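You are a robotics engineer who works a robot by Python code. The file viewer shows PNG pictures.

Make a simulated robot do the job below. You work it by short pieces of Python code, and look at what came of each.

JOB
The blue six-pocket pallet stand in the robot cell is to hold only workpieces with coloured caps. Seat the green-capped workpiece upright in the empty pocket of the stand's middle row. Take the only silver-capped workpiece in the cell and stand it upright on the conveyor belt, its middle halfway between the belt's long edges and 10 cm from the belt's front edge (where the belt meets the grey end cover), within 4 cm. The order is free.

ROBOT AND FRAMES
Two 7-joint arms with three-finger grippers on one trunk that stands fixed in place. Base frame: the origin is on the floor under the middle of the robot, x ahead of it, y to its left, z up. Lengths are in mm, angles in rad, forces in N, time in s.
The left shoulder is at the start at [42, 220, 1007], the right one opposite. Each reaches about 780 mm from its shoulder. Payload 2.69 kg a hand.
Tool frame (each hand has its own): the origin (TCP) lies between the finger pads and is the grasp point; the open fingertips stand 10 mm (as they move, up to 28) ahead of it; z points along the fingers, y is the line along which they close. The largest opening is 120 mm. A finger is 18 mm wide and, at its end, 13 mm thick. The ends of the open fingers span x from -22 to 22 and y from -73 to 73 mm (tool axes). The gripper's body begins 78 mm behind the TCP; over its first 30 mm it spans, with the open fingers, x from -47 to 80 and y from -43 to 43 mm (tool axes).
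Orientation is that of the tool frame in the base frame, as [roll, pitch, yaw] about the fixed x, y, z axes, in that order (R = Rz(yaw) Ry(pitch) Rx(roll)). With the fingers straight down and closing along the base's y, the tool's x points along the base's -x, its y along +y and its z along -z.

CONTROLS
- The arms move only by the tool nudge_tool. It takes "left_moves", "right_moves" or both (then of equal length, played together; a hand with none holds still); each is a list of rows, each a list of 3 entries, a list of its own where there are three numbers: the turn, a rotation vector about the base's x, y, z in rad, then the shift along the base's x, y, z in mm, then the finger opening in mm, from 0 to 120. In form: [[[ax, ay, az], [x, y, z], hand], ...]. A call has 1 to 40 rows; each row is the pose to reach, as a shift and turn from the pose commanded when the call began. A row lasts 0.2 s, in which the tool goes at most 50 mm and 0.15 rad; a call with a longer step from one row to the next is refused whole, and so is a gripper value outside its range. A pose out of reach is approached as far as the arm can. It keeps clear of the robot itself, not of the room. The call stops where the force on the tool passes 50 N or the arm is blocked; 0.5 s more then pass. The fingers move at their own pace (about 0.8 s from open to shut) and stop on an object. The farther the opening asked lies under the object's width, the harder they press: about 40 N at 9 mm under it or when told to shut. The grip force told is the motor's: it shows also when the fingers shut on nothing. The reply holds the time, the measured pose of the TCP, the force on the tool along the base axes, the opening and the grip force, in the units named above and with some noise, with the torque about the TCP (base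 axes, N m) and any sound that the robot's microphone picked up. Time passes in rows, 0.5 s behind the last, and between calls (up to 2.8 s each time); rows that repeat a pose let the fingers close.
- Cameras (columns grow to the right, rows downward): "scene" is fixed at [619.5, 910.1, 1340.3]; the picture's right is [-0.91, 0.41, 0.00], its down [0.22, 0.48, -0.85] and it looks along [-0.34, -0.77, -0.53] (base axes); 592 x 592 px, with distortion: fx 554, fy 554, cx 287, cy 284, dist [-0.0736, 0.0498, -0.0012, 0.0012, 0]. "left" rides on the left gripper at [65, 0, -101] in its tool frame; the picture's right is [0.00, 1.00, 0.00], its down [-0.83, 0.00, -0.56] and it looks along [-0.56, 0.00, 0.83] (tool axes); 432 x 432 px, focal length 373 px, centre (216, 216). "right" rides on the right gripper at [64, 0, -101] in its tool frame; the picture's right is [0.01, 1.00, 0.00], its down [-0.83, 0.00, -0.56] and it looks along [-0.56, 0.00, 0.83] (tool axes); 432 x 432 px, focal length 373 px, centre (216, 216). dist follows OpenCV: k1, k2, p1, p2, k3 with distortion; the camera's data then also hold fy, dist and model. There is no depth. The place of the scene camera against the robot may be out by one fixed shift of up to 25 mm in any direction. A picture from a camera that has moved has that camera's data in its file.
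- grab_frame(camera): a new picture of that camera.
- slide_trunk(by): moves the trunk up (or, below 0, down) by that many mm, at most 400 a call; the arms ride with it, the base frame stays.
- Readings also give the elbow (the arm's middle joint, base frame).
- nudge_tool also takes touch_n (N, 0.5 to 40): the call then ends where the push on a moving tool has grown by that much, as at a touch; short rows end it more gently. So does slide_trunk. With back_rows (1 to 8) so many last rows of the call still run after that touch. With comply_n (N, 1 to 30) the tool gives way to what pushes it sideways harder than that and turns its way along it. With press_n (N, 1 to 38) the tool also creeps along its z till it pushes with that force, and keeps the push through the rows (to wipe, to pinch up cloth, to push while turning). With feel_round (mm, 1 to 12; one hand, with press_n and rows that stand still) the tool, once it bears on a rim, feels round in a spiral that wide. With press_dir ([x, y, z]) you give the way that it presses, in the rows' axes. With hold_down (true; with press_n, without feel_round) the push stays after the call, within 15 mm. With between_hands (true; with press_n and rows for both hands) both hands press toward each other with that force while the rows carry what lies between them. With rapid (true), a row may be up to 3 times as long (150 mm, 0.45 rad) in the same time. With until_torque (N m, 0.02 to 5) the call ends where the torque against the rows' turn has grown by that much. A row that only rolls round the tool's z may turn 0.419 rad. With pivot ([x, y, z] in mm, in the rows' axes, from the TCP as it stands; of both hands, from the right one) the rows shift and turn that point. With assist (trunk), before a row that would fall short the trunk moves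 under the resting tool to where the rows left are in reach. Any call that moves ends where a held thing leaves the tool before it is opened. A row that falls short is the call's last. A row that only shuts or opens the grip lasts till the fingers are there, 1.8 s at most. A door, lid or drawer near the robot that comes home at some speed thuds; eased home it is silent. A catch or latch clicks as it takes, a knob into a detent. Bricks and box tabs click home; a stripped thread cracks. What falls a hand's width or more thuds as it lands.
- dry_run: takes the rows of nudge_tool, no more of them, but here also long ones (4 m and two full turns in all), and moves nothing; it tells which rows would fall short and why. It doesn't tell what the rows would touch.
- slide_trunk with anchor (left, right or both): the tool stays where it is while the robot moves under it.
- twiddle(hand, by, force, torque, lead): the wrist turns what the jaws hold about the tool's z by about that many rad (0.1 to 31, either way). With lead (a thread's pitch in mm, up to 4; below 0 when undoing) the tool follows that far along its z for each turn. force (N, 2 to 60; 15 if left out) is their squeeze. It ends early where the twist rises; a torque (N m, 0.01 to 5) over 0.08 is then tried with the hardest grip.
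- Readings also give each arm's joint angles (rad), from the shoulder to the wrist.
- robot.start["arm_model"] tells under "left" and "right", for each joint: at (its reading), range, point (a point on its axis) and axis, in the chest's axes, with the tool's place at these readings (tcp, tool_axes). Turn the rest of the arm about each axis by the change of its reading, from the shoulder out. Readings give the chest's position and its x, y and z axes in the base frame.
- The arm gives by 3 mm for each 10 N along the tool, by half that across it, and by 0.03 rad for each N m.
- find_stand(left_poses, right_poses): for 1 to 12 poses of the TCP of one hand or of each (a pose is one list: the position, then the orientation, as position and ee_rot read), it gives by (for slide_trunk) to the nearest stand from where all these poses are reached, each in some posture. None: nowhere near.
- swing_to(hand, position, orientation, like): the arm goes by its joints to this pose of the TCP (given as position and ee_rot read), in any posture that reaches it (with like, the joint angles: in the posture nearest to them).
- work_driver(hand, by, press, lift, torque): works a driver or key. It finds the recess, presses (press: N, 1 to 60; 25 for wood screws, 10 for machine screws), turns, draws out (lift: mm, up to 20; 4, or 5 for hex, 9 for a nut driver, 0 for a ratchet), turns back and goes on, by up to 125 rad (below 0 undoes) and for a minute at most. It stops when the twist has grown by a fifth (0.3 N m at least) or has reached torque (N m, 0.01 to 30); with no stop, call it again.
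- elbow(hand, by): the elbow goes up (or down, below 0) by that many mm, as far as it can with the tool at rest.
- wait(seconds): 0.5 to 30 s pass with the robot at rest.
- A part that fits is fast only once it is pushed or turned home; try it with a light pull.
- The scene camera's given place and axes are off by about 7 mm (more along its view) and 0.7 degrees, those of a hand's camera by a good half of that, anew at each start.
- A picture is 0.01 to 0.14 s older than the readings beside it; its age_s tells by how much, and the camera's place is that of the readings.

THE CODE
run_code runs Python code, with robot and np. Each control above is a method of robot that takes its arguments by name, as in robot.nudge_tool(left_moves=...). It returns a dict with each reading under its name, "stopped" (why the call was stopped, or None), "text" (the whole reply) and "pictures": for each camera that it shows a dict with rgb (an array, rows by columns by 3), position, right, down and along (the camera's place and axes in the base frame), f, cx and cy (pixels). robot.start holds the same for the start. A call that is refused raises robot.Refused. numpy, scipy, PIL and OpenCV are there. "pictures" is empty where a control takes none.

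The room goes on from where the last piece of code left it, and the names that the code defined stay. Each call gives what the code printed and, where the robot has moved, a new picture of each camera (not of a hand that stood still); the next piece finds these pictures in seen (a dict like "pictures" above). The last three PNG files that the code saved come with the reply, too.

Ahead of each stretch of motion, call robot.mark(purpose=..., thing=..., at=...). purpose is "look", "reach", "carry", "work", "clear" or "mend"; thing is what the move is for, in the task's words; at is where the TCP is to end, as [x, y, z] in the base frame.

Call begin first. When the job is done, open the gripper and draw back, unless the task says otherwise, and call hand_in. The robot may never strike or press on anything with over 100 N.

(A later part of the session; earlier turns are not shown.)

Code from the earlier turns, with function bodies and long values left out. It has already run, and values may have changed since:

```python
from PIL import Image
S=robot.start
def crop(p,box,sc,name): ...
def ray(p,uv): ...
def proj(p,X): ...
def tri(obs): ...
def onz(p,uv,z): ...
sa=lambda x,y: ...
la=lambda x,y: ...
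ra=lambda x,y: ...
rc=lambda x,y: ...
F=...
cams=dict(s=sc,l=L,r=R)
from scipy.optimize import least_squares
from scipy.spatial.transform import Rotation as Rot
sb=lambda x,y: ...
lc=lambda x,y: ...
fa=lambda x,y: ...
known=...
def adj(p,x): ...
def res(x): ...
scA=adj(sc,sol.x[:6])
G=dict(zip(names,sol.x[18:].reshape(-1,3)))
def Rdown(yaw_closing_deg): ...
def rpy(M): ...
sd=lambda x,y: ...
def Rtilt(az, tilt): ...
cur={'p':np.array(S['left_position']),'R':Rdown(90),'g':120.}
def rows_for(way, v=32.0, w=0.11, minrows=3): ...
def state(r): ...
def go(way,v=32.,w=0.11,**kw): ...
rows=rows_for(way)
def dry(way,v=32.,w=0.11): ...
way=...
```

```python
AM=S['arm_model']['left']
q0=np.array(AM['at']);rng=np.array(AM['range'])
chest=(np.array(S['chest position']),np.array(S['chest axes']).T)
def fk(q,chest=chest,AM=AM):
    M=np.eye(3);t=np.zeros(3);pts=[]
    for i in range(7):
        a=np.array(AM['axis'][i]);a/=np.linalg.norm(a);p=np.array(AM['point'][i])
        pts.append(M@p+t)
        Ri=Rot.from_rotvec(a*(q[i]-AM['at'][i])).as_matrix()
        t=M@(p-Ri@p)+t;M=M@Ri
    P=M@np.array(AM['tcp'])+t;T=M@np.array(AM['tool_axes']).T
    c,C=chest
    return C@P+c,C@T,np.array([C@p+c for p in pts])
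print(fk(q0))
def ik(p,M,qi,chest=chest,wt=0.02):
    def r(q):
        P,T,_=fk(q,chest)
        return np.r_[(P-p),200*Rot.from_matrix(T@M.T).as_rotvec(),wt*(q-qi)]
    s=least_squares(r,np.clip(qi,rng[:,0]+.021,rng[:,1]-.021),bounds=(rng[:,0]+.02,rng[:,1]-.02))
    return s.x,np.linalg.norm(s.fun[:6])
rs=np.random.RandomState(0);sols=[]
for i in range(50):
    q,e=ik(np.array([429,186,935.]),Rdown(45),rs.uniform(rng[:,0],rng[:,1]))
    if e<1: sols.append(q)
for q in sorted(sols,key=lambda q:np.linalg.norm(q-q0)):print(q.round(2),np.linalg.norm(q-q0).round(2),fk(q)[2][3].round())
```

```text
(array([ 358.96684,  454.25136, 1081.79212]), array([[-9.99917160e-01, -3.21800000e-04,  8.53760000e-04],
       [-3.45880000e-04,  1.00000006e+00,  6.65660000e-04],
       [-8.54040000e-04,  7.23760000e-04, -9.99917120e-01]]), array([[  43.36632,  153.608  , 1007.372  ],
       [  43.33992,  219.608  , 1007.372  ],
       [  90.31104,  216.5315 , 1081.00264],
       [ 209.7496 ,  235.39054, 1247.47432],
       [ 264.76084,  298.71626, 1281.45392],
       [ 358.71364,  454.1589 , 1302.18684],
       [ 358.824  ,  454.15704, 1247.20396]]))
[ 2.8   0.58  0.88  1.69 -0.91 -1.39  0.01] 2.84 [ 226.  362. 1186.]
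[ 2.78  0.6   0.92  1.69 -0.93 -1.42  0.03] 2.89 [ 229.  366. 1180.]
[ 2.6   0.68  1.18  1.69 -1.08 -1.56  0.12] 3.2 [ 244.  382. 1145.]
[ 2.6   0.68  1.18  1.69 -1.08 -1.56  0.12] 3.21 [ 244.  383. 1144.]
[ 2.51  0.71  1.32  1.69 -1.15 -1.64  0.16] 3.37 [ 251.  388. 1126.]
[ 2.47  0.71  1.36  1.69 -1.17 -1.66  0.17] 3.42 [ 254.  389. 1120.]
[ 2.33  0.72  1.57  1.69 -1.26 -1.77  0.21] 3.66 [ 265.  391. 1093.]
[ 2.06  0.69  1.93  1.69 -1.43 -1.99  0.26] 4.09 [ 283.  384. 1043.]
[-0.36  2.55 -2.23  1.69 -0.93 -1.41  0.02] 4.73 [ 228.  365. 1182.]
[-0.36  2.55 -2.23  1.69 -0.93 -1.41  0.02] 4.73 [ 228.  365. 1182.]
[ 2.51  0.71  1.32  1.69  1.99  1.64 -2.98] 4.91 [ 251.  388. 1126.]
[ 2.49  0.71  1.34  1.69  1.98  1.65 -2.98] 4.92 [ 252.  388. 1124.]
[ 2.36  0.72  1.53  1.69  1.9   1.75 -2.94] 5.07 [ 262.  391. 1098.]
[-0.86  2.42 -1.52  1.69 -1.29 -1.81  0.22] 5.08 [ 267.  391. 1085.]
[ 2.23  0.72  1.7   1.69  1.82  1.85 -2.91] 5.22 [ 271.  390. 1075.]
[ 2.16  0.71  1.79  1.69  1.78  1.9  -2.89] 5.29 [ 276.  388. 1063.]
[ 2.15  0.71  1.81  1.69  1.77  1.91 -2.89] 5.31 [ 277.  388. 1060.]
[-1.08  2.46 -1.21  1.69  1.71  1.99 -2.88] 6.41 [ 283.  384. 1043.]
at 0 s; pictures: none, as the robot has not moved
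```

```python
for hz in (950,):
    qg,e=ik(np.array([429,186,hz*1.]),Rdown(45),np.array([2.7,.64,1.05,1.69,-1.0,-1.5,.07]))
    print(qg.round(2),e)
    for s in np.linspace(0,1,11):
        P,T,pts=fk(q0+(qg-q0)*s);print(round(s,1),P.round(),T[:,2].round(2),pts[3].round())
q=qg
for p,az in [([429,186,858],45),([429,186,930],45),([380,400,940],45),([326,597,930],45),([326,597,880],45),([326,597,880],90)]:
    q,e=ik(np.array(p,float),Rdown(az),q);print(p,q.round(2),round(e,2),fk(q)[2][3].round())
print(onz(scA,(580,398),740),onz(scA,(20,265),740))
```

```text
[ 2.71  0.64  1.06  1.66 -0.99 -1.52  0.07] 1.4682764489797491e-07
0.0 [ 359.  454. 1082.] [ 0.  0. -1.] [ 210.  235. 1247.]
0.1 [ 360.  434. 1025.] [-0.17 -0.1  -0.98] [ 219.  252. 1239.]
0.2 [358. 409. 979.] [-0.32 -0.15 -0.94] [ 227.  267. 1230.]
0.3 [355. 381. 943.] [-0.44 -0.16 -0.88] [ 234.  281. 1221.]
0.4 [353. 352. 917.] [-0.53 -0.13 -0.84] [ 239.  294. 1212.]
0.5 [355. 324. 899.] [-0.57 -0.07 -0.82] [ 242.  307. 1203.]
0.6 [361. 296. 889.] [-0.55 -0.   -0.83] [ 244.  320. 1195.]
0.7 [372. 267. 888.] [-0.49  0.05 -0.87] [ 244.  333. 1188.]
0.8 [388. 239. 896.] [-0.37  0.07 -0.93] [ 242.  345. 1181.]
0.9 [408. 211. 916.] [-0.2   0.05 -0.98] [ 239.  359. 1175.]
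1.0 [429. 186. 950.] [-0. -0. -1.] [ 234.  373. 1168.]
[429, 186, 858] [ 2.58  0.67  0.98  1.8  -1.13 -1.31  0.14] 0.0 [ 251.  381. 1136.]
[429, 186, 930] [ 2.68  0.65  1.05  1.7  -1.02 -1.48  0.08] 0.0 [ 237.  376. 1161.]
[380, 400, 940] [ 2.86  1.22  0.96  1.7  -1.25 -1.79 -0.35] 0.0 [ 132.  485. 1094.]
[326, 597, 930] [ 2.95  1.43  0.95  1.21 -1.59 -1.95 -1.05] 0.0 [  92.  505. 1052.]
[326, 597, 880] [ 2.9   1.51  0.9   1.3  -1.6  -1.84 -1.02] 0.0 [  81.  509. 1029.]
[326, 597, 880] [ 2.89  1.51  0.9   1.3  -1.6  -1.84 -0.24] 0.0 [  81.  509. 1029.]
[-29.81688814 532.25112595 740.        ] [ 747.06450515 -264.33124392  740.        ]
at 0 s; pictures: none, as the robot has not moved
```

```python
for pe in ([425,215,1010],[425,230,1020],[420,250,1020]):
    qg,e=ik(np.array(pe,float),Rdown(45),np.array([2.7,.64,1.05,1.69,-1.0,-1.5,.07]))
    print(qg.round(2),e)
    for s in np.linspace(0,1,11)[3:]:
        P,T,pts=fk(q0+(qg-q0)*s);print(round(s,1),P.round(),T[:,2].round(2),pts[3].round())
```

```text
[ 2.8   0.66  1.09  1.54 -0.94 -1.69 -0.04] 9.367166604007396e-07
0.3 [359. 375. 961.] [-0.42 -0.19 -0.89] [ 228.  283. 1225.]
0.4 [359. 347. 941.] [-0.51 -0.16 -0.85] [ 231.  297. 1218.]
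0.5 [362. 320. 930.] [-0.55 -0.11 -0.83] [ 233.  311. 1211.]
0.6 [368. 295. 927.] [-0.54 -0.05 -0.84] [ 233.  324. 1205.]
0.7 [379. 271. 933.] [-0.47  0.01 -0.88] [ 231.  337. 1199.]
0.8 [393. 249. 948.] [-0.36  0.04 -0.93] [ 228.  350. 1193.]
0.9 [409. 230. 973.] [-0.2   0.03 -0.98] [ 222.  364. 1188.]
1.0 [ 425.  215. 1010.] [-0. -0. -1.] [ 216.  379. 1182.]
[ 2.82  0.68  1.08  1.51 -0.94 -1.73 -0.08] 1.1273229579379432e-06
0.3 [359. 377. 964.] [-0.42 -0.19 -0.89] [ 227.  285. 1226.]
0.4 [359. 349. 946.] [-0.5  -0.17 -0.85] [ 229.  299. 1219.]
0.5 [362. 323. 936.] [-0.54 -0.12 -0.83] [ 230.  313. 1212.]
0.6 [369. 300. 934.] [-0.53 -0.06 -0.84] [ 230.  327. 1205.]
0.7 [379. 278. 941.] [-0.47 -0.   -0.88] [ 228.  341. 1200.]
0.8 [394. 258. 957.] [-0.35  0.03 -0.93] [ 224.  355. 1194.]
0.9 [409. 241. 983.] [-0.2   0.03 -0.98] [ 218.  369. 1188.]
1.0 [ 425.  230. 1020.] [-0. -0. -1.] [ 211.  384. 1182.]
[ 2.84  0.74  1.07  1.53 -0.96 -1.75 -0.1 ] 1.0583292163652423e-06
0.3 [354. 380. 963.] [-0.43 -0.21 -0.88] [ 225.  290. 1226.]
0.4 [353. 354. 945.] [-0.51 -0.19 -0.84] [ 227.  306. 1219.]
0.5 [356. 329. 936.] [-0.55 -0.14 -0.82] [ 227.  321. 1211.]
0.6 [362. 308. 935.] [-0.54 -0.07 -0.84] [ 226.  336. 1204.]
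0.7 [373. 288. 941.] [-0.48 -0.02 -0.88] [ 222.  351. 1198.]
0.8 [388. 271. 957.] [-0.36  0.02 -0.93] [ 217.  366. 1191.]
0.9 [404. 258. 983.] [-0.2   0.02 -0.98] [ 211.  381. 1185.]
1.0 [ 420.  250. 1020.] [-0. -0. -1.] [ 202.  397. 1178.]
at 0 s; pictures: none, as the robot has not moved
```

```python
pe=[425,230,1020]
qg,e=ik(np.array(pe,float),Rdown(45),np.array([2.7,.64,1.05,1.69,-1.0,-1.5,.07]))
robot.mark(purpose="reach",thing="silver-capped workpiece",at=[429,186,860])
r=robot.swing_to(hand="left",position=pe,orientation=rpy(Rdown(45)),like=[float(x) for x in qg])
print(r['text'])
cur.update(p=np.array(pe,float),R=Rdown(45),g=120.)
print(dry([([429,186,925],Rdown(45),60),([429,186,858],Rdown(45),60)]))
```

```text
time_s: 3.4
left_position: [425.2, 230.8, 1020.4]
left_ee_rot: [3.14, 0.002, 2.357]
left_force: [0.0, 0.1, 0.3]
left_wrist_torque: [0.01, 0.03, 0.01]
left_grip_width: 120.3
left_finger_force: 0.1
left_joint angles: [2.84, 0.672, 1.058, 1.499, -0.929, -1.717, -0.086]
left_elbow: [208.5, 383.4, 1186.6]
right_position: [343.5, 2.0, 1057.6]
right_ee_rot: [-3.141, 0.0, -3.141]
right_force: [0.6, 0.2, 0.3]
right_wrist_torque: [0.01, 0.04, 0.03]
right_grip_width: 120.2
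right_finger_force: 0.2
right_joint angles: [2.672, 0.176, 1.604, 1.419, 2.255, 1.806, -1.803]
right_elbow: [261.8, -244.3, 1198.0]
trunk travel left (down, up): [-375.0, 63.0]
chest position: [25.1, -0.1, 1013.6]
chest axes: [[0.9252, 0.0, -0.3795], [0.0, 1.0, -0.0001], [0.3795, 0.0001, 0.9252]]
(8, 'every row is in reach')
at 3 s; pictures: scene, left
```

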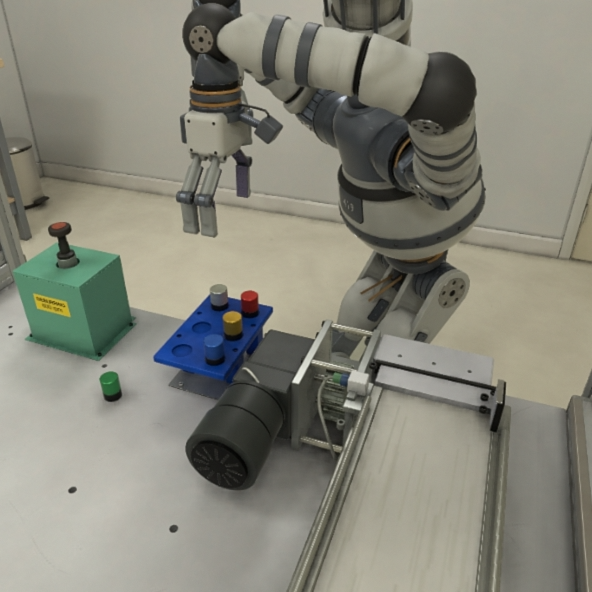

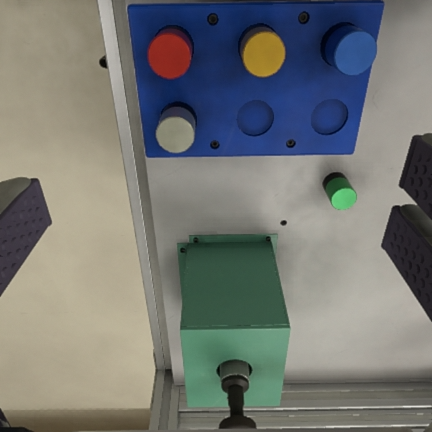

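```python
L1=seen['left'];print({a:b for a,b in L1.items() if a!='rgb'})
crop(L1,(120,0,390,240),4,'a.png')
```

```text
{'position': array([ 378. ,  276.7, 1121.6]), 'right': array([7.102e-01, 7.040e-01, 6.000e-04]), 'down': array([ 0.5853, -0.5908,  0.5553]), 'along': array([ 0.3913, -0.394 , -0.8316]), 'f': 373.2, 'cx': 216.0, 'cy': 216.0, 'age_s': 0.068}
at 3 s; pictures: a.png
```

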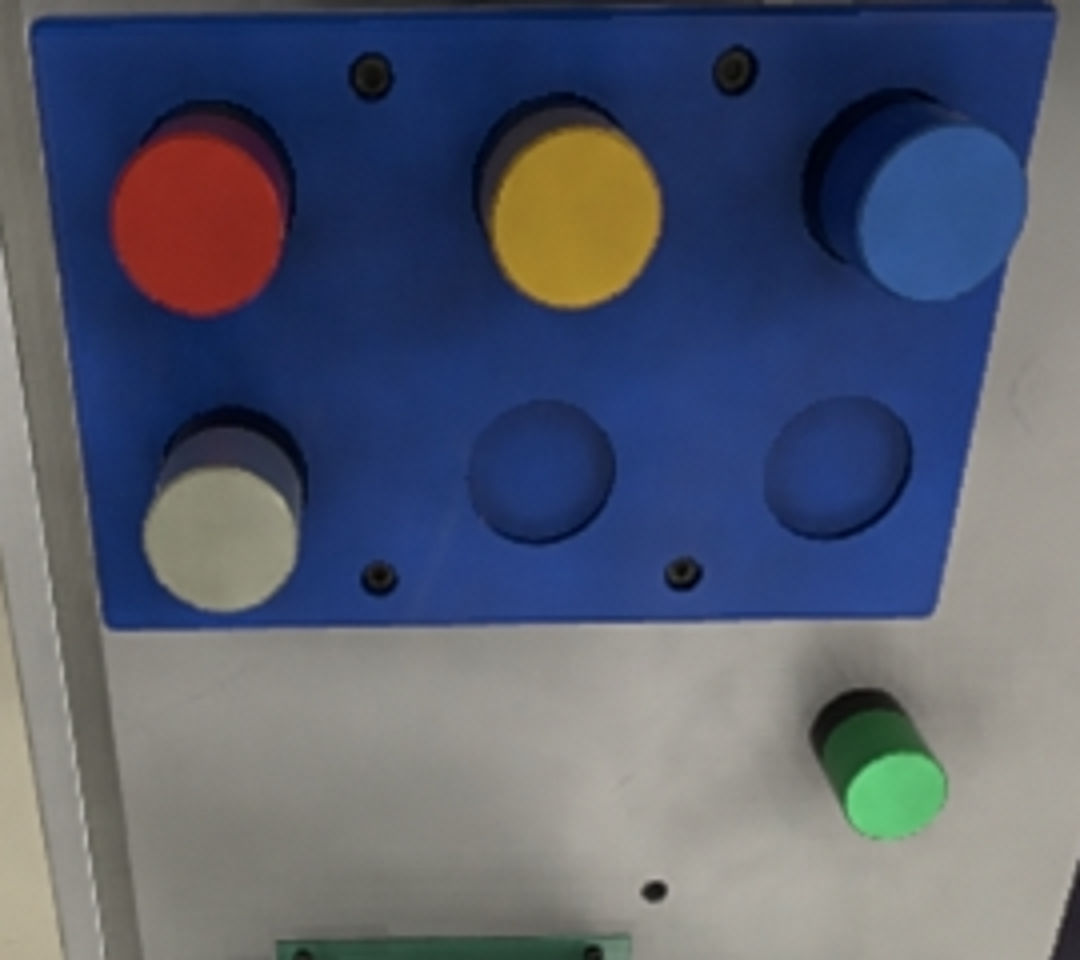

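```python
l1=lambda x,y:(120+x/4,y/4)
cams['l1']=L1
def add(k,c,uv):F.setdefault(k,{})[c]=uv
for k,uv in dict(green=(896,795),yellow=(576,217),blue=(941,212),red=(198,223),silver=(221,538),bolt1=(735,70),bolt2=(371,76),bolt3=(379,578),bolt4=(683,573),pm=(541,472),pf=(838,467),hole1=(654,890),screwbox=(593,953),screwbox2=(303,957),corner_far_r=(936,616)).items(): add(k,'l1',l1(*uv))
for k,uv in dict(silver=(693,145),red=(847,177),pm=(608,338),pf=(510,451),bolt3=(597,265),bolt4=(496,378)).items(): add(k,'s',sa(*uv))
F.pop('corner_far_l',None)
def adjc(p,x):
    B=np.c_[p['right'],p['down'],p['along']];q=dict(p)
    q['position']=p['position']+B@x[:3];B2=B@Rot.from_rotvec(x[3:]).as_matrix()
    q['right'],q['down'],q['along']=B2.T;return q
def BA(show=True):
    global G,off
    names=[k for k in F if len(F[k])>1]
    X0=np.array([tri([(cams[c],uv) for c,uv in F[k].items()])[0] for k in names])
    lv=[c for c in cams if c[0]=='l']
    nx=18+6*len(lv)
    def camset(x):
        C={c:adjc(cams[c],x[6*'slr'.index(c[0]):][:6]) for c in cams}
        for j,c in enumerate(lv):C[c]=adjc(C[c],x[18+6*j:24+6*j])
        return C
    def res(x):
        C=camset(x)
        X=dict(zip(names,x[nx:].reshape(-1,3)));r=[]
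        for k in names:
            for c,uv in F[k].items(): r+=list((proj(C[c],X[k])-uv)/0.5)
        for Xi,uv in known:r+=list((proj(C['s'],Xi)-uv)/1.2)
        r+=list(x[:3]/15)+list(x[3:6]/0.008)
        for i in(1,2):r+=list(x[6*i:6*i+3]/2.5)+list(x[6*i+3:6*i+6]/0.005)
        for j in range(len(lv)):r+=list(x[18+6*j:21+6*j]/0.4)+list(x[21+6*j:24+6*j]/0.0015)
        for grp in (['hole1','h2'],['yellow','blue','red','silver'],['pm','pf'],['bolt1','bolt2','bolt3','bolt4']):
            zs=np.array([X[k][2] for k in grp]);r+=list((zs-zs.mean())/.3)
        return np.array(r)
    s=least_squares(res,np.r_[np.zeros(nx),X0.ravel()],x_scale='jac',loss='soft_l1')
    G=dict(zip(names,s.x[nx:].reshape(-1,3)));off=dict(zip('slr',s.x[:18].reshape(3,6)))
    if show:
        print(s.cost,s.x[:18].reshape(3,6).round(4).tolist())
        for k in names:print(k,G[k].round(1))
    return camset(s.x)
C=BA()
for k,a,b,z in [('silver',(143,538),(299,538),G['silver'][2]),('yellow',(490,217),(662,217),G['yellow'][2]),('pocket',(468,472),(615,472),G['pm'][2]),('green',(845,795),(947,795),G['green'][2])]:
    print(k,np.linalg.norm(onz(C['l1'],l1(*a),z)-onz(C['l1'],l1(*b),z)))
```

```text
11.61831763353091 [[-12.1487, 2.8624, -6.5973, -0.0071, 0.0025, 0.001], [1.0877, -1.4075, -0.411, 0.0052, 0.0007, 0.0104], [1.7603, -2.7201, 1.26, 0.0019, 0.0025, 0.0025]]
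green [624.1 228.3 773.8]
yellow [434.4 268.6 858.4]
blue [477.  310.9 858.4]
corner_far_r [558.1 268.  822.8]
hole1 [625.3 150.4 736.2]
screwbox [628.  121.9 739.8]
screwbox2 [562.9  56.  739.1]
h2 [702.9 384.9 736.2]
bolt1 [443.8 303.1 824.5]
bolt2 [398.3 257.6 824.5]
knob [643.7  36.1 947.5]
plateA [413.7 438.  862.8]
plateB [407.2 444.  862.9]
sensor [341.9 477.9 877.9]
brk [372.2 496.1 855.8]
red [390.5 224.7 858.4]
silver [428.7 186.2 858.4]
bolt3 [465.1 190.9 824.5]
bolt4 [510.4 236.3 824.5]
pm [472.9 230.2 824.4]
pf [515.4 272.8 824.5]
silver 28.72322068128669
yellow 28.264942595608744
pocket 29.90315849274743
green 27.781453921721457
at 3 s; pictures: none, as the robot has not moved
```

```python
r=go([([428.7,186.2,905],Rdown(45),56)])
```

```text
time_s: 5.0
left_position: [430.3, 184.9, 904.5]
left_ee_rot: [-3.14, 0.0, 2.356]
left_force: [-0.1, 0.4, -0.3]
left_wrist_torque: [-0.02, 0.03, 0.04]
left_grip_width: 56.0
left_finger_force: 0.0
left_joint angles: [2.677, 0.637, 0.986, 1.726, -1.028, -1.398, 0.087]
left_elbow: [239.5, 374.7, 1157.8]
right_position: [343.5, 1.9, 1057.4]
right_ee_rot: [-3.141, 0.0, -3.141]
right_force: [-0.8, 1.0, -0.1]
right_wrist_torque: [-0.04, 0.01, 0.01]
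right_grip_width: 120.2
right_finger_force: 0.1
right_joint angles: [2.672, 0.175, 1.604, 1.419, 2.255, 1.808, -1.803]
right_elbow: [261.8, -244.3, 1198.0]
left joints allow a turn about the tool's z of: [3.142, -3.142]
trunk travel left (down, up): [-375.0, 63.0]
chest position: [25.2, -0.2, 1013.3]
chest axes: [[0.9249, 0.0, -0.3801], [0.0, 1.0, 0.0], [0.3801, 0.0, 0.9249]]
at 5 s; pictures: scene, left
```

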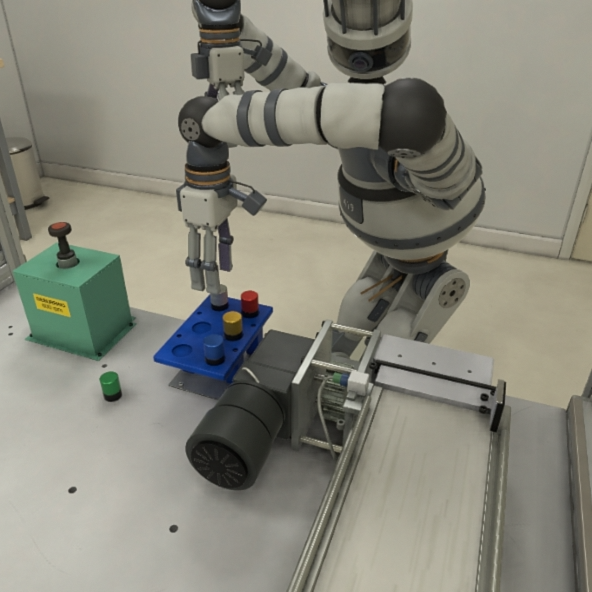

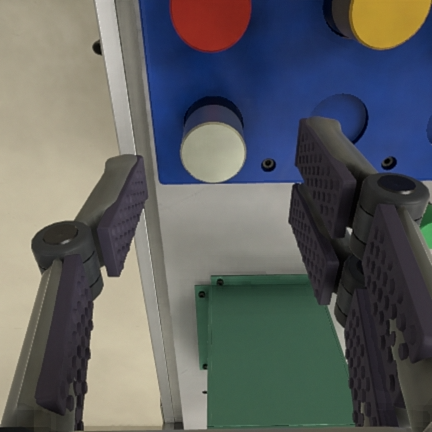

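```python
L2=seen['left'];cams['l2']=L2
crop(L2,(140,60,410,220),4,'a.png')
crop(seen['scene'],(160,200,290,340),7,'b.png')
L2c=adjc(L2,off['l'])
for k in('silver','bolt3','bolt4','pm'):print(k,(proj(L2c,G[k])-[140,60])*4)
for d in (10,20,25,28):print(d,(proj(C['s'],np.array(r['left_position'])+Rdown(45)@[0,-28,d])-[160,200])*7)
```

```text
silver [286.14960084 365.21187554]
bolt3 [506.79316817 415.22384646]
bolt4 [987.46325231 408.47861038]
pm [783.06657015 249.83521269]
10 [446.11308837 426.68595009]
20 [448.72056888 464.09430995]
25 [450.01524954 482.63258909]
28 [450.7891749  493.70292677]
at 5 s; pictures: a.png, b.png
```

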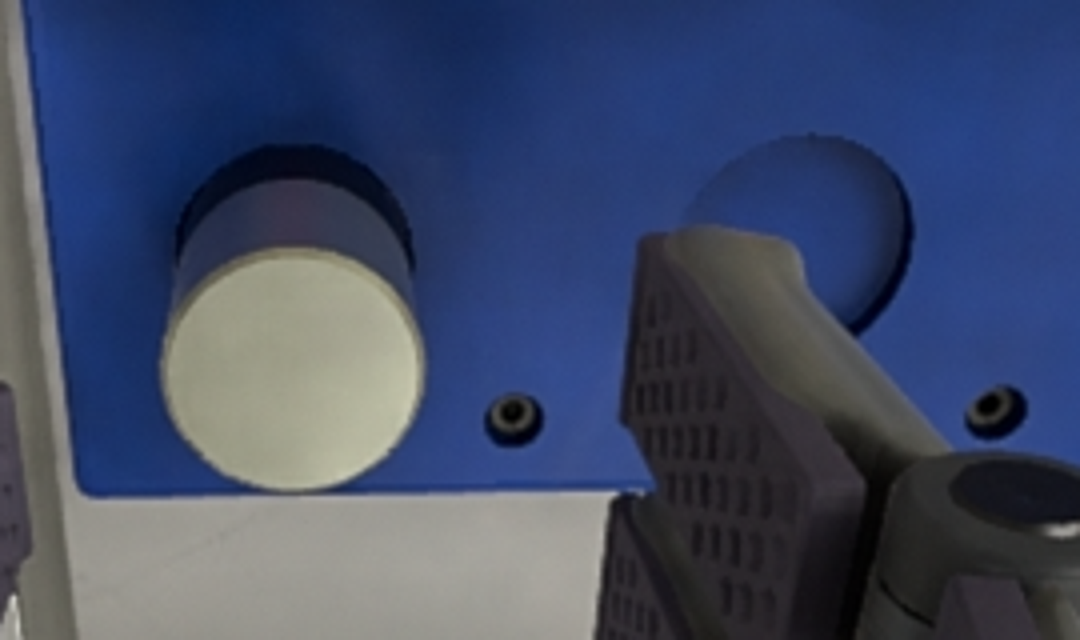

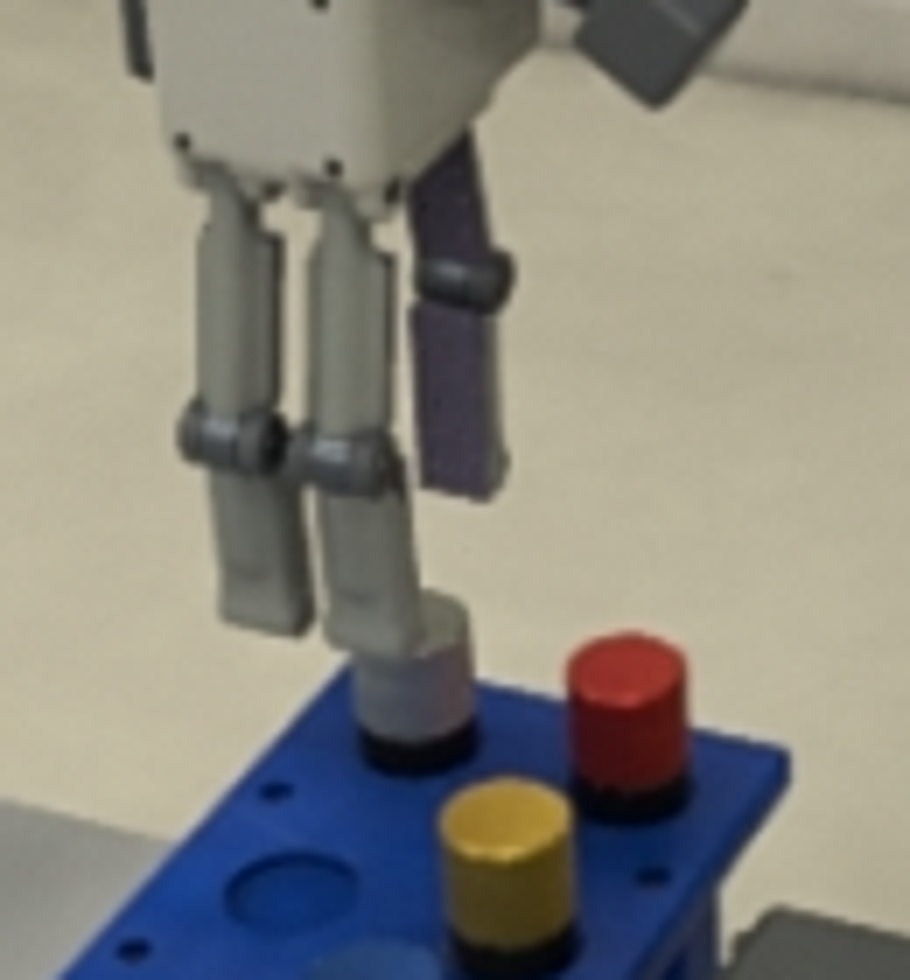

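```python
l2=lambda x,y:(140+x/4,60+y/4)
for k,uv in dict(silver=(293,369),bolt3=(514,419),bolt4=(996,412)).items():add(k,'l2',l2(*uv))
add('screwbox2','l2',(220.3,282.5))
C=BA()
for z in (835,845,855):
    a=onz(C['s'],sd(163,198),z);e1=onz(C['s'],sd(920,520),z)
    u=np.array([.7071,.7071,0]);n=np.array([-.7071,.7071,0])
    c,d=onz(C['l'],lc(850,5),z),onz(C['l'],lc(1120,290),z)
    print(z,(a+u*100+n*((e1-a)@n)/2).round(),((c-a)@n).round(1),((d-a)@n).round(1))
for az in (45,90):
    print(az,dry([([429,186,935],Rdown(45),28),([390,400,950],Rdown((45+az)/2),28),([326,597,945],Rdown(az),28),([326,597,880],Rdown(az),28)]))
```

```text
13.243937077638254 [[-10.7051, 3.2449, -3.3538, -0.0059, 0.0007, 0.0017], [0.3773, -1.5995, -0.2849, 0.0052, 0.0008, 0.0101], [2.5983, -2.0046, 1.876, 0.0017, 0.0031, 0.0011]]
green [623.1 228.5 775.3]
yellow [434.  268.4 859.3]
blue [476.4 310.6 859.2]
corner_far_r [557.3 268.  824. ]
hole1 [624.4 150.9 738. ]
screwbox [627.1 122.5 741.7]
screwbox2 [562.5  56.9 741.3]
h2 [701.4 384.6 737.9]
bolt1 [443.4 302.8 825.5]
bolt2 [398.1 257.4 825.5]
knob [642.7  37.2 948.5]
plateA [413.4 437.3 863.6]
plateB [406.9 443.2 863.6]
sensor [341.8 477.1 878.5]
brk [372.  495.2 856.5]
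red [390.4 224.6 859.3]
silver [428.4 186.3 859.2]
bolt3 [464.7 191.  825.5]
bolt4 [509.9 236.3 825.5]
pm [472.4 230.1 825.5]
pf [514.8 272.7 825.6]
835 [317. 589. 835.] 1.1 5.8
845 [325. 597. 845.] -0.5 4.0
855 [333. 605. 855.] -2.2 2.1
45 (19, 'every row is in reach')
90 (19, 'every row is in reach')
at 5 s; pictures: scene
```

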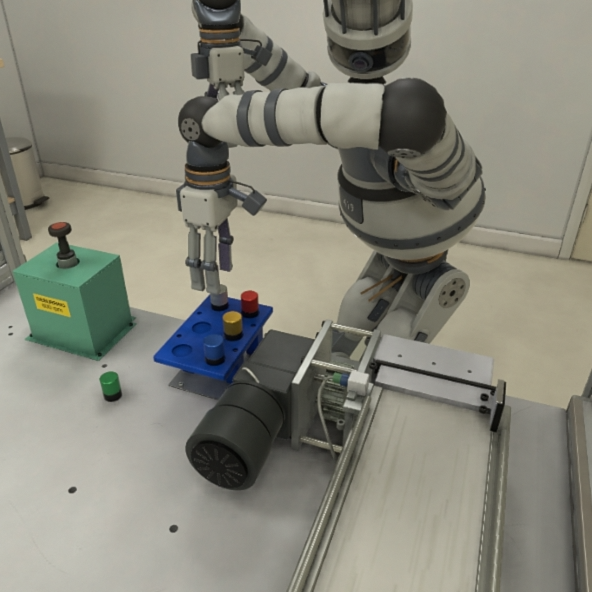

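```python
cur['p']=np.array(r['left_position'])
r=go([([428.4,186.3,863.5],Rdown(45),50)],v=22)
print('---')
if r['stopped'] is None and np.linalg.norm(np.array(r['left_position'])-[428.4,186.3,863.5])<3:
    r=robot.nudge_tool(left_moves=[[[0,0,0],[0,0,0],19]]);cur['g']=19.;print(r['text'])
```

```text
time_s: 7.2
left_position: [427.6, 187.2, 861.8]
left_ee_rot: [-3.141, -0.003, 2.357]
left_force: [0.1, -0.2, -0.4]
left_wrist_torque: [-0.01, 0.02, -0.01]
left_grip_width: 50.0
left_finger_force: 0.0
left_joint angles: [2.592, 0.656, 0.962, 1.787, -1.112, -1.309, 0.131]
left_elbow: [248.0, 379.5, 1141.3]
right_position: [343.5, 1.9, 1057.3]
right_ee_rot: [-3.141, 0.0, -3.141]
right_force: [0.4, 0.0, 0.9]
right_wrist_torque: [0.03, 0.0, -0.01]
right_grip_width: 120.2
right_finger_force: 0.2
right_joint angles: [2.662, 0.178, 1.599, 1.424, 2.251, 1.799, -1.803]
right_elbow: [263.2, -243.9, 1200.2]
left joints allow a turn about the tool's z of: [3.142, -3.316]
trunk travel left (down, up): [-375.0, 63.0]
chest position: [24.0, -0.7, 1016.6]
chest axes: [[0.9275, 0.0, -0.3739], [0.0, 1.0, 0.0], [0.3739, 0.0, 0.9275]]
---
time_s: 8.0
left_position: [427.4, 187.0, 862.2]
left_ee_rot: [-3.139, -0.003, 2.357]
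left_force: [-0.2, -0.9, 0.5]
left_mean force: [0.03, -0.26, 0.16]
left_wrist_torque: [0.01, 0.0, 0.05]
left_grip_width: 27.0
left_finger_force: 32.1
left_joint angles: [2.594, 0.656, 0.962, 1.787, -1.11, -1.311, 0.131]
left_elbow: [248.0, 379.5, 1141.3]
right_position: [343.5, 1.9, 1057.3]
right_ee_rot: [-3.141, 0.0, -3.141]
right_force: [0.0, -0.9, -0.6]
right_mean force: [-0.29, -0.27, -0.17]
right_wrist_torque: [0.01, 0.01, 0.0]
right_grip_width: 120.2
right_finger_force: 0.0
right_joint angles: [2.662, 0.178, 1.599, 1.424, 2.251, 1.799, -1.803]
right_elbow: [263.2, -243.9, 1200.2]
left joints allow a turn about the tool's z of: [3.142, -3.316]
trunk travel left (down, up): [-375.0, 63.0]
chest position: [24.0, -0.7, 1016.6]
chest axes: [[0.9275, 0.0, -0.3738], [0.0, 1.0, 0.0], [0.3738, 0.0, 0.9275]]
heard: pop
at 8 s; pictures: scene, left
```

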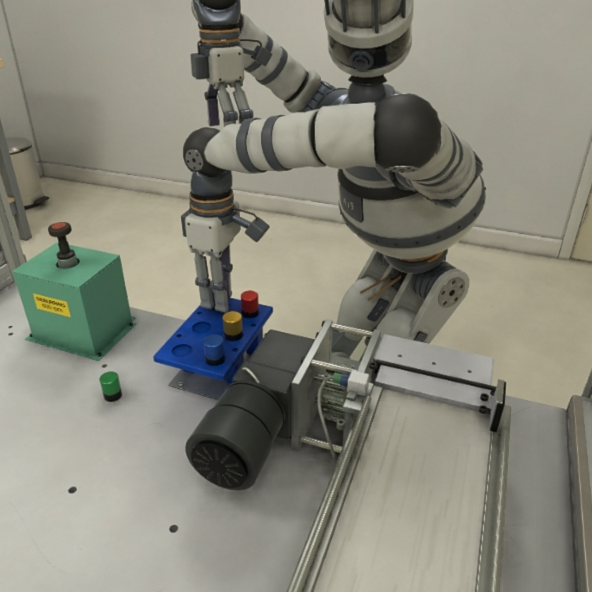

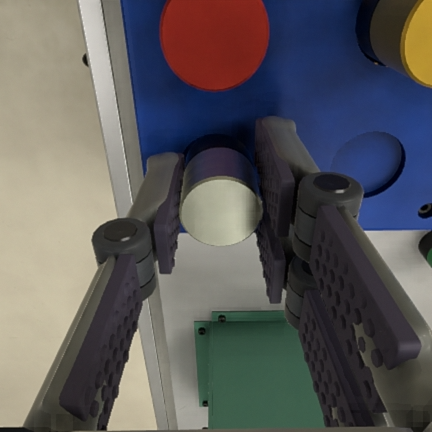

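```python
Lgrip=seen['left'];rgrip=r
robot.mark(purpose="carry",thing="silver-capped workpiece to the conveyor belt",at=[326,597,886])
p=cur['p'].copy()
way=[(p+[0,0,55],Rdown(45),19),([422,235,955],Rdown(45),19),([345,540,958],Rdown(45),19),([326,597,925],Rdown(45),19)]
print(dry(way))
r=go(way)
```

```text
(18, 'every row is in reach')
time_s: 12.0
left_position: [325.5, 598.6, 925.4]
left_ee_rot: [-3.137, 0.001, 2.36]
left_force: [-1.2, 0.7, 0.2]
left_wrist_torque: [0.01, 0.02, 0.05]
left_grip_width: 27.0
left_finger_force: 31.7
left_joint angles: [2.73, 1.447, 1.199, 1.206, -1.63, -1.974, -1.052]
left_elbow: [93.3, 506.8, 1045.2]
right_position: [343.4, 2.1, 1057.6]
right_ee_rot: [-3.141, 0.002, -3.141]
right_force: [0.3, 0.6, 0.0]
right_wrist_torque: [-0.02, -0.01, -0.03]
right_grip_width: 120.2
right_finger_force: 0.0
right_joint angles: [2.67, 0.176, 1.602, 1.421, 2.253, 1.806, -1.803]
right_elbow: [263.6, -242.0, 1197.8]
left joints allow a turn about the tool's z of: [1.92, -4.014]
trunk travel left (down, up): [-375.0, 63.0]
chest position: [24.3, 0.2, 1013.0]
chest axes: [[0.9256, 0.0, -0.3786], [0.0, 1.0, -0.0001], [0.3786, 0.0001, 0.9256]]
at 12 s; pictures: scene, left
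```

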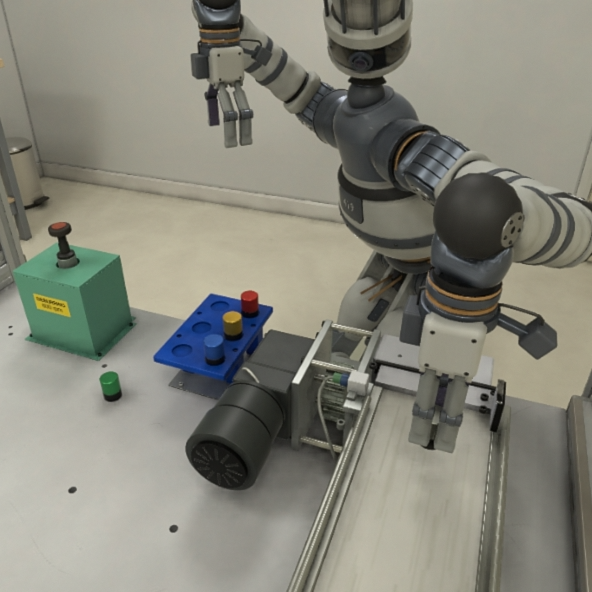

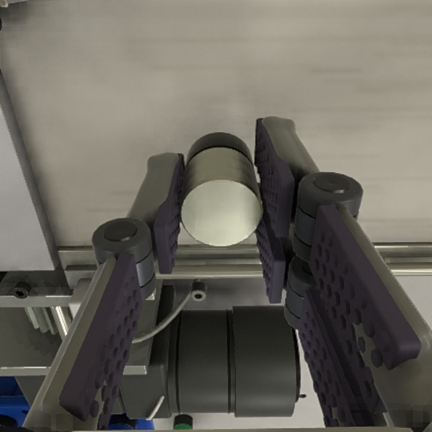

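```python
L3=seen['left'];cams['l3']=L3;L3c=adjc(L3,off['l'])
crop(L3,(0,180,220,340),5,'a.png')
im=Image.fromarray(L3['rgb']).resize((1080,1080),Image.BICUBIC);im.save('b.png')
for z in (835,840,845,850,855):
    print(z,onz(C['s'],sd(163,198),z).round(1),onz(L3c,(58,245),z).round(1), onz(L3c,(420,241),z).round(1))
```

```text
835 [296.1 469.  835. ] [311.2 471.5 835. ] [475.  636.2 835. ]
840 [299.5 473.4 840. ] [310.4 476.1 840. ] [469.8 636.5 840. ]
845 [302.8 477.7 845. ] [309.5 480.8 845. ] [464.7 636.8 845. ]
850 [306.1 482.1 850. ] [308.7 485.4 850. ] [459.6 637.1 850. ]
855 [309.4 486.5 855. ] [307.9 490.  855. ] [454.4 637.4 855. ]
at 12 s; pictures: a.png, b.png
```

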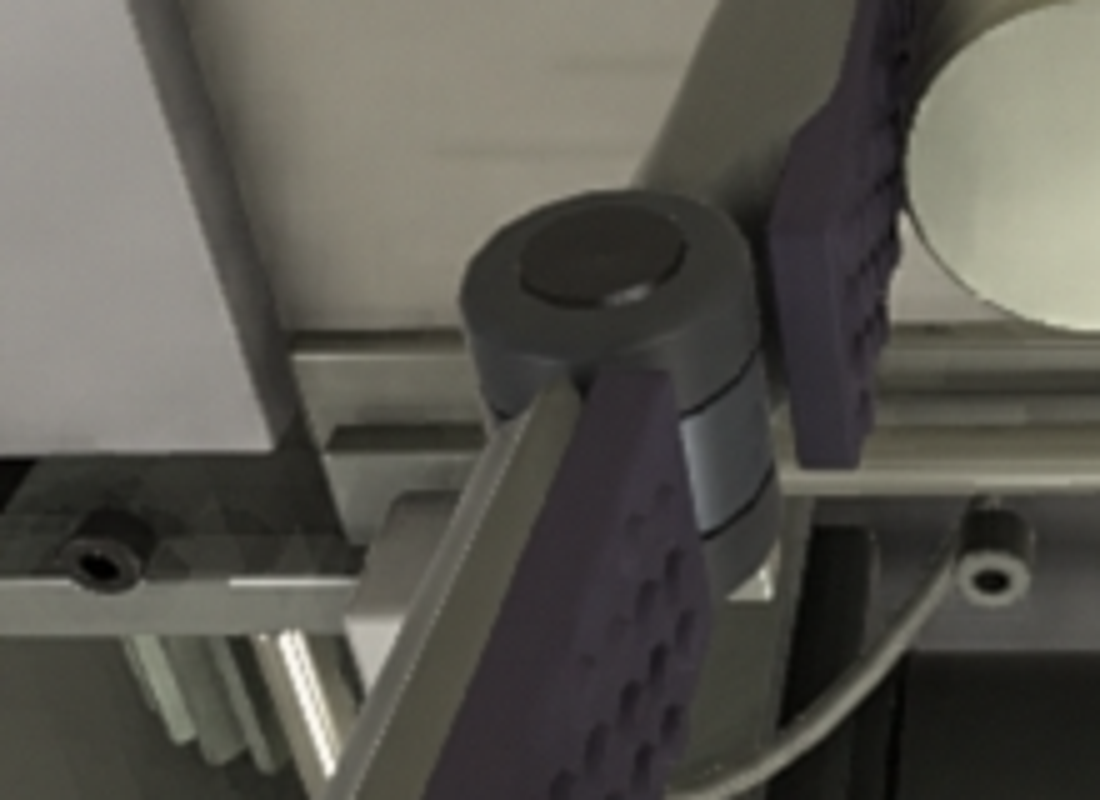

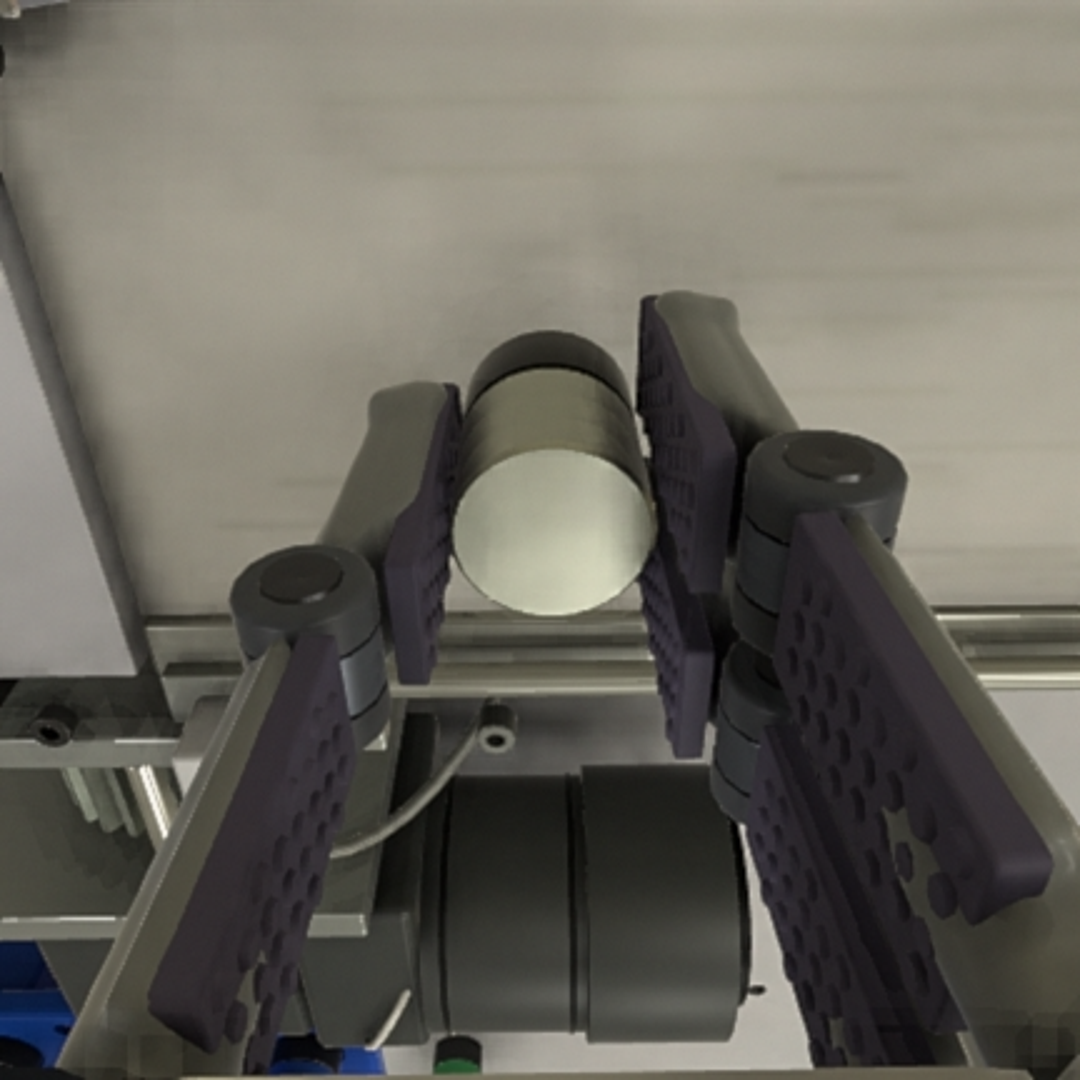

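```python
r=go([([330.5,601.5,903],Rdown(45),19),([330.5,601.5,880],Rdown(45),19)],v=4.0,touch_n=3.0)
```

```text
time_s: 15.0
left_position: [328.3, 602.7, 891.7]
left_ee_rot: [-3.14, -0.001, 2.358]
left_force: [-0.9, 1.1, 0.9]
left_wrist_torque: [-0.03, 0.01, 0.01]
left_grip_width: 27.0
left_finger_force: 31.4
left_joint angles: [2.681, 1.48, 1.155, 1.232, -1.614, -1.88, -1.051]
left_elbow: [87.3, 508.9, 1031.1]
right_position: [343.4, 1.8, 1057.4]
right_ee_rot: [-3.141, 0.0, -3.141]
right_force: [0.9, -0.9, 1.0]
right_wrist_torque: [0.0, -0.01, 0.0]
right_grip_width: 120.2
right_finger_force: 0.0
right_joint angles: [2.67, 0.176, 1.602, 1.421, 2.253, 1.806, -1.803]
right_elbow: [263.7, -243.7, 1200.0]
left joints allow a turn about the tool's z of: [1.92, -4.014]
trunk travel left (down, up): [-374.0, 64.0]
chest position: [24.3, -0.0, 1013.0]
chest axes: [[0.9256, 0.0, -0.3786], [0.0, 1.0, 0.0001], [0.3786, -0.0001, 0.9256]]
stopped in row 12 (left hand): the force on the tool changed by as much as was asked; the commanded pose now lies on the row's line, as far along as the tool got
at 15 s; pictures: scene, left
```

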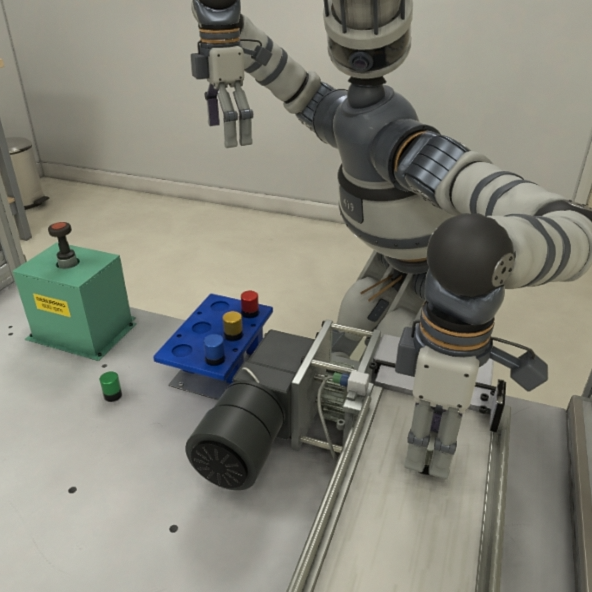

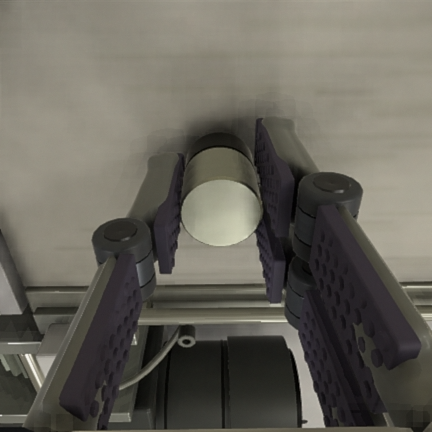

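```python
L4=seen['left'];L4c=adjc(L4,off['l'])
crop(L4,(0,220,220,380),5,'a.png')
def edge_v(p,u0,u1,v0,v1):
    g=p['rgb'][v0:v1,u0:u1].astype(float).mean((1,2));d=np.diff(g);i=d.argmin()
    w=np.clip(-d[i-1:i+2],0,None);return v0+1+(np.arange(i-1,i+2)*w).sum()/w.sum()
v3=edge_v(L3,62,90,235,256);v4=edge_v(L4,30,60,275,295);print(v3,v4)
n=np.array([-.7071,.7071,0])
for z in (840,845,850,855):print(z,onz(L3c,(76,v3),z)@n,onz(L4c,(45,v4),z)@n)
```

```text
245.8021782178218 286.29627118644066
840 116.44746086546637 114.55542388222527
845 120.33382967023921 119.35383252057812
850 124.220198475012 124.15224115893102
855 128.10656727978477 128.9506497972839
at 15 s; pictures: a.png
```

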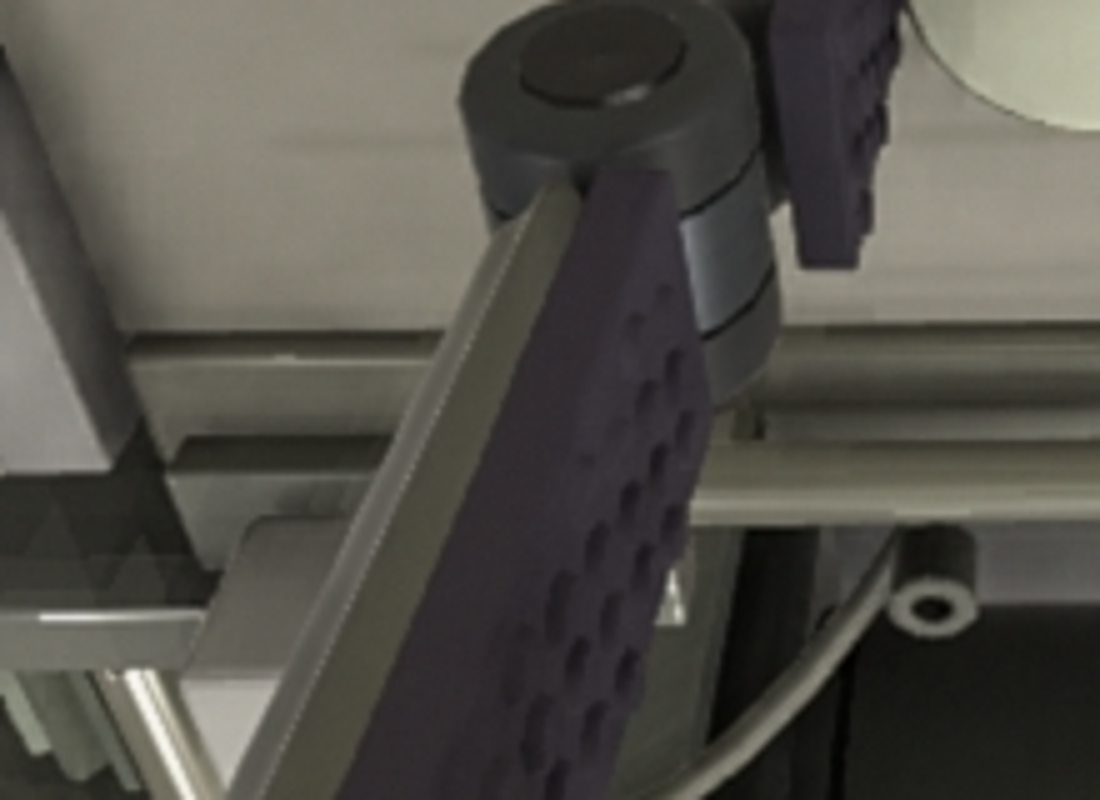

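```python
robot.mark(purpose="clear",thing="silver-capped workpiece",at=[328,603,965])
r=robot.nudge_tool(left_moves=[[[0,0,0],[0,0,0],54]]);cur['g']=54.
print(r['left_grip_width'],r['left_force'],r['stopped'])
p=cur['p'].copy()
r=go([(p+[0,0,70],Rdown(45),54)])
def gpose(az,t,back=0):
    M=Rtilt(az,t);c=np.array([623.1,228.5,763.0])  # middle of the pad contact on the cap
    return c-M[:,2]*(17+back),M
for az in (105,120):
    for t in (10,12,14,16):
        p,M=gpose(az,t);p2,_=gpose(az,t,55)
        print(az,t,p.round(),robot.find_stand(left_poses=[list(p)+rpy(M),list(p2)+rpy(M),[590,228,885]+rpy(M),[470,233,866]+rpy(Rtilt(45,t))])['text'])
```

```text
54.2 [-1.5, -0.4, -1.1] None
time_s: 17.2
left_position: [329.3, 603.6, 961.6]
left_ee_rot: [-3.138, 0.001, 2.358]
left_force: [0.0, 0.2, -0.1]
left_wrist_torque: [-0.03, 0.0, 0.0]
left_grip_width: 54.2
left_finger_force: 0.2
left_joint angles: [2.871, 1.347, 1.079, 1.079, -1.604, -2.016, -1.108]
left_elbow: [107.2, 501.2, 1064.5]
right_position: [343.6, 2.0, 1057.2]
right_ee_rot: [-3.141, 0.0, -3.141]
right_force: [0.7, 0.3, -0.2]
right_wrist_torque: [-0.04, -0.03, 0.0]
right_grip_width: 120.2
right_finger_force: 0.0
right_joint angles: [2.669, 0.176, 1.602, 1.421, 2.253, 1.805, -1.803]
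right_elbow: [263.7, -243.7, 1200.0]
left joints allow a turn about the tool's z of: [1.745, -4.014]
trunk travel left (down, up): [-374.0, 64.0]
chest position: [24.3, 0.2, 1013.3]
chest axes: [[0.9258, 0.0, -0.3781], [0.0, 1.0, -0.0001], [0.3781, 0.0001, 0.9258]]
105 10 [620. 228. 780.] by: -100.0
105 12 [620. 228. 780.] by: 0.0
105 14 [619. 227. 779.] by: 0.0
105 16 [619. 227. 779.] by: 0.0
120 10 [621. 227. 780.] by: None
120 12 [620. 227. 780.] by: -100.0
120 14 [620. 226. 779.] by: 0.0
120 16 [619. 226. 779.] by: 0.0
at 17 s; pictures: scene, left
```

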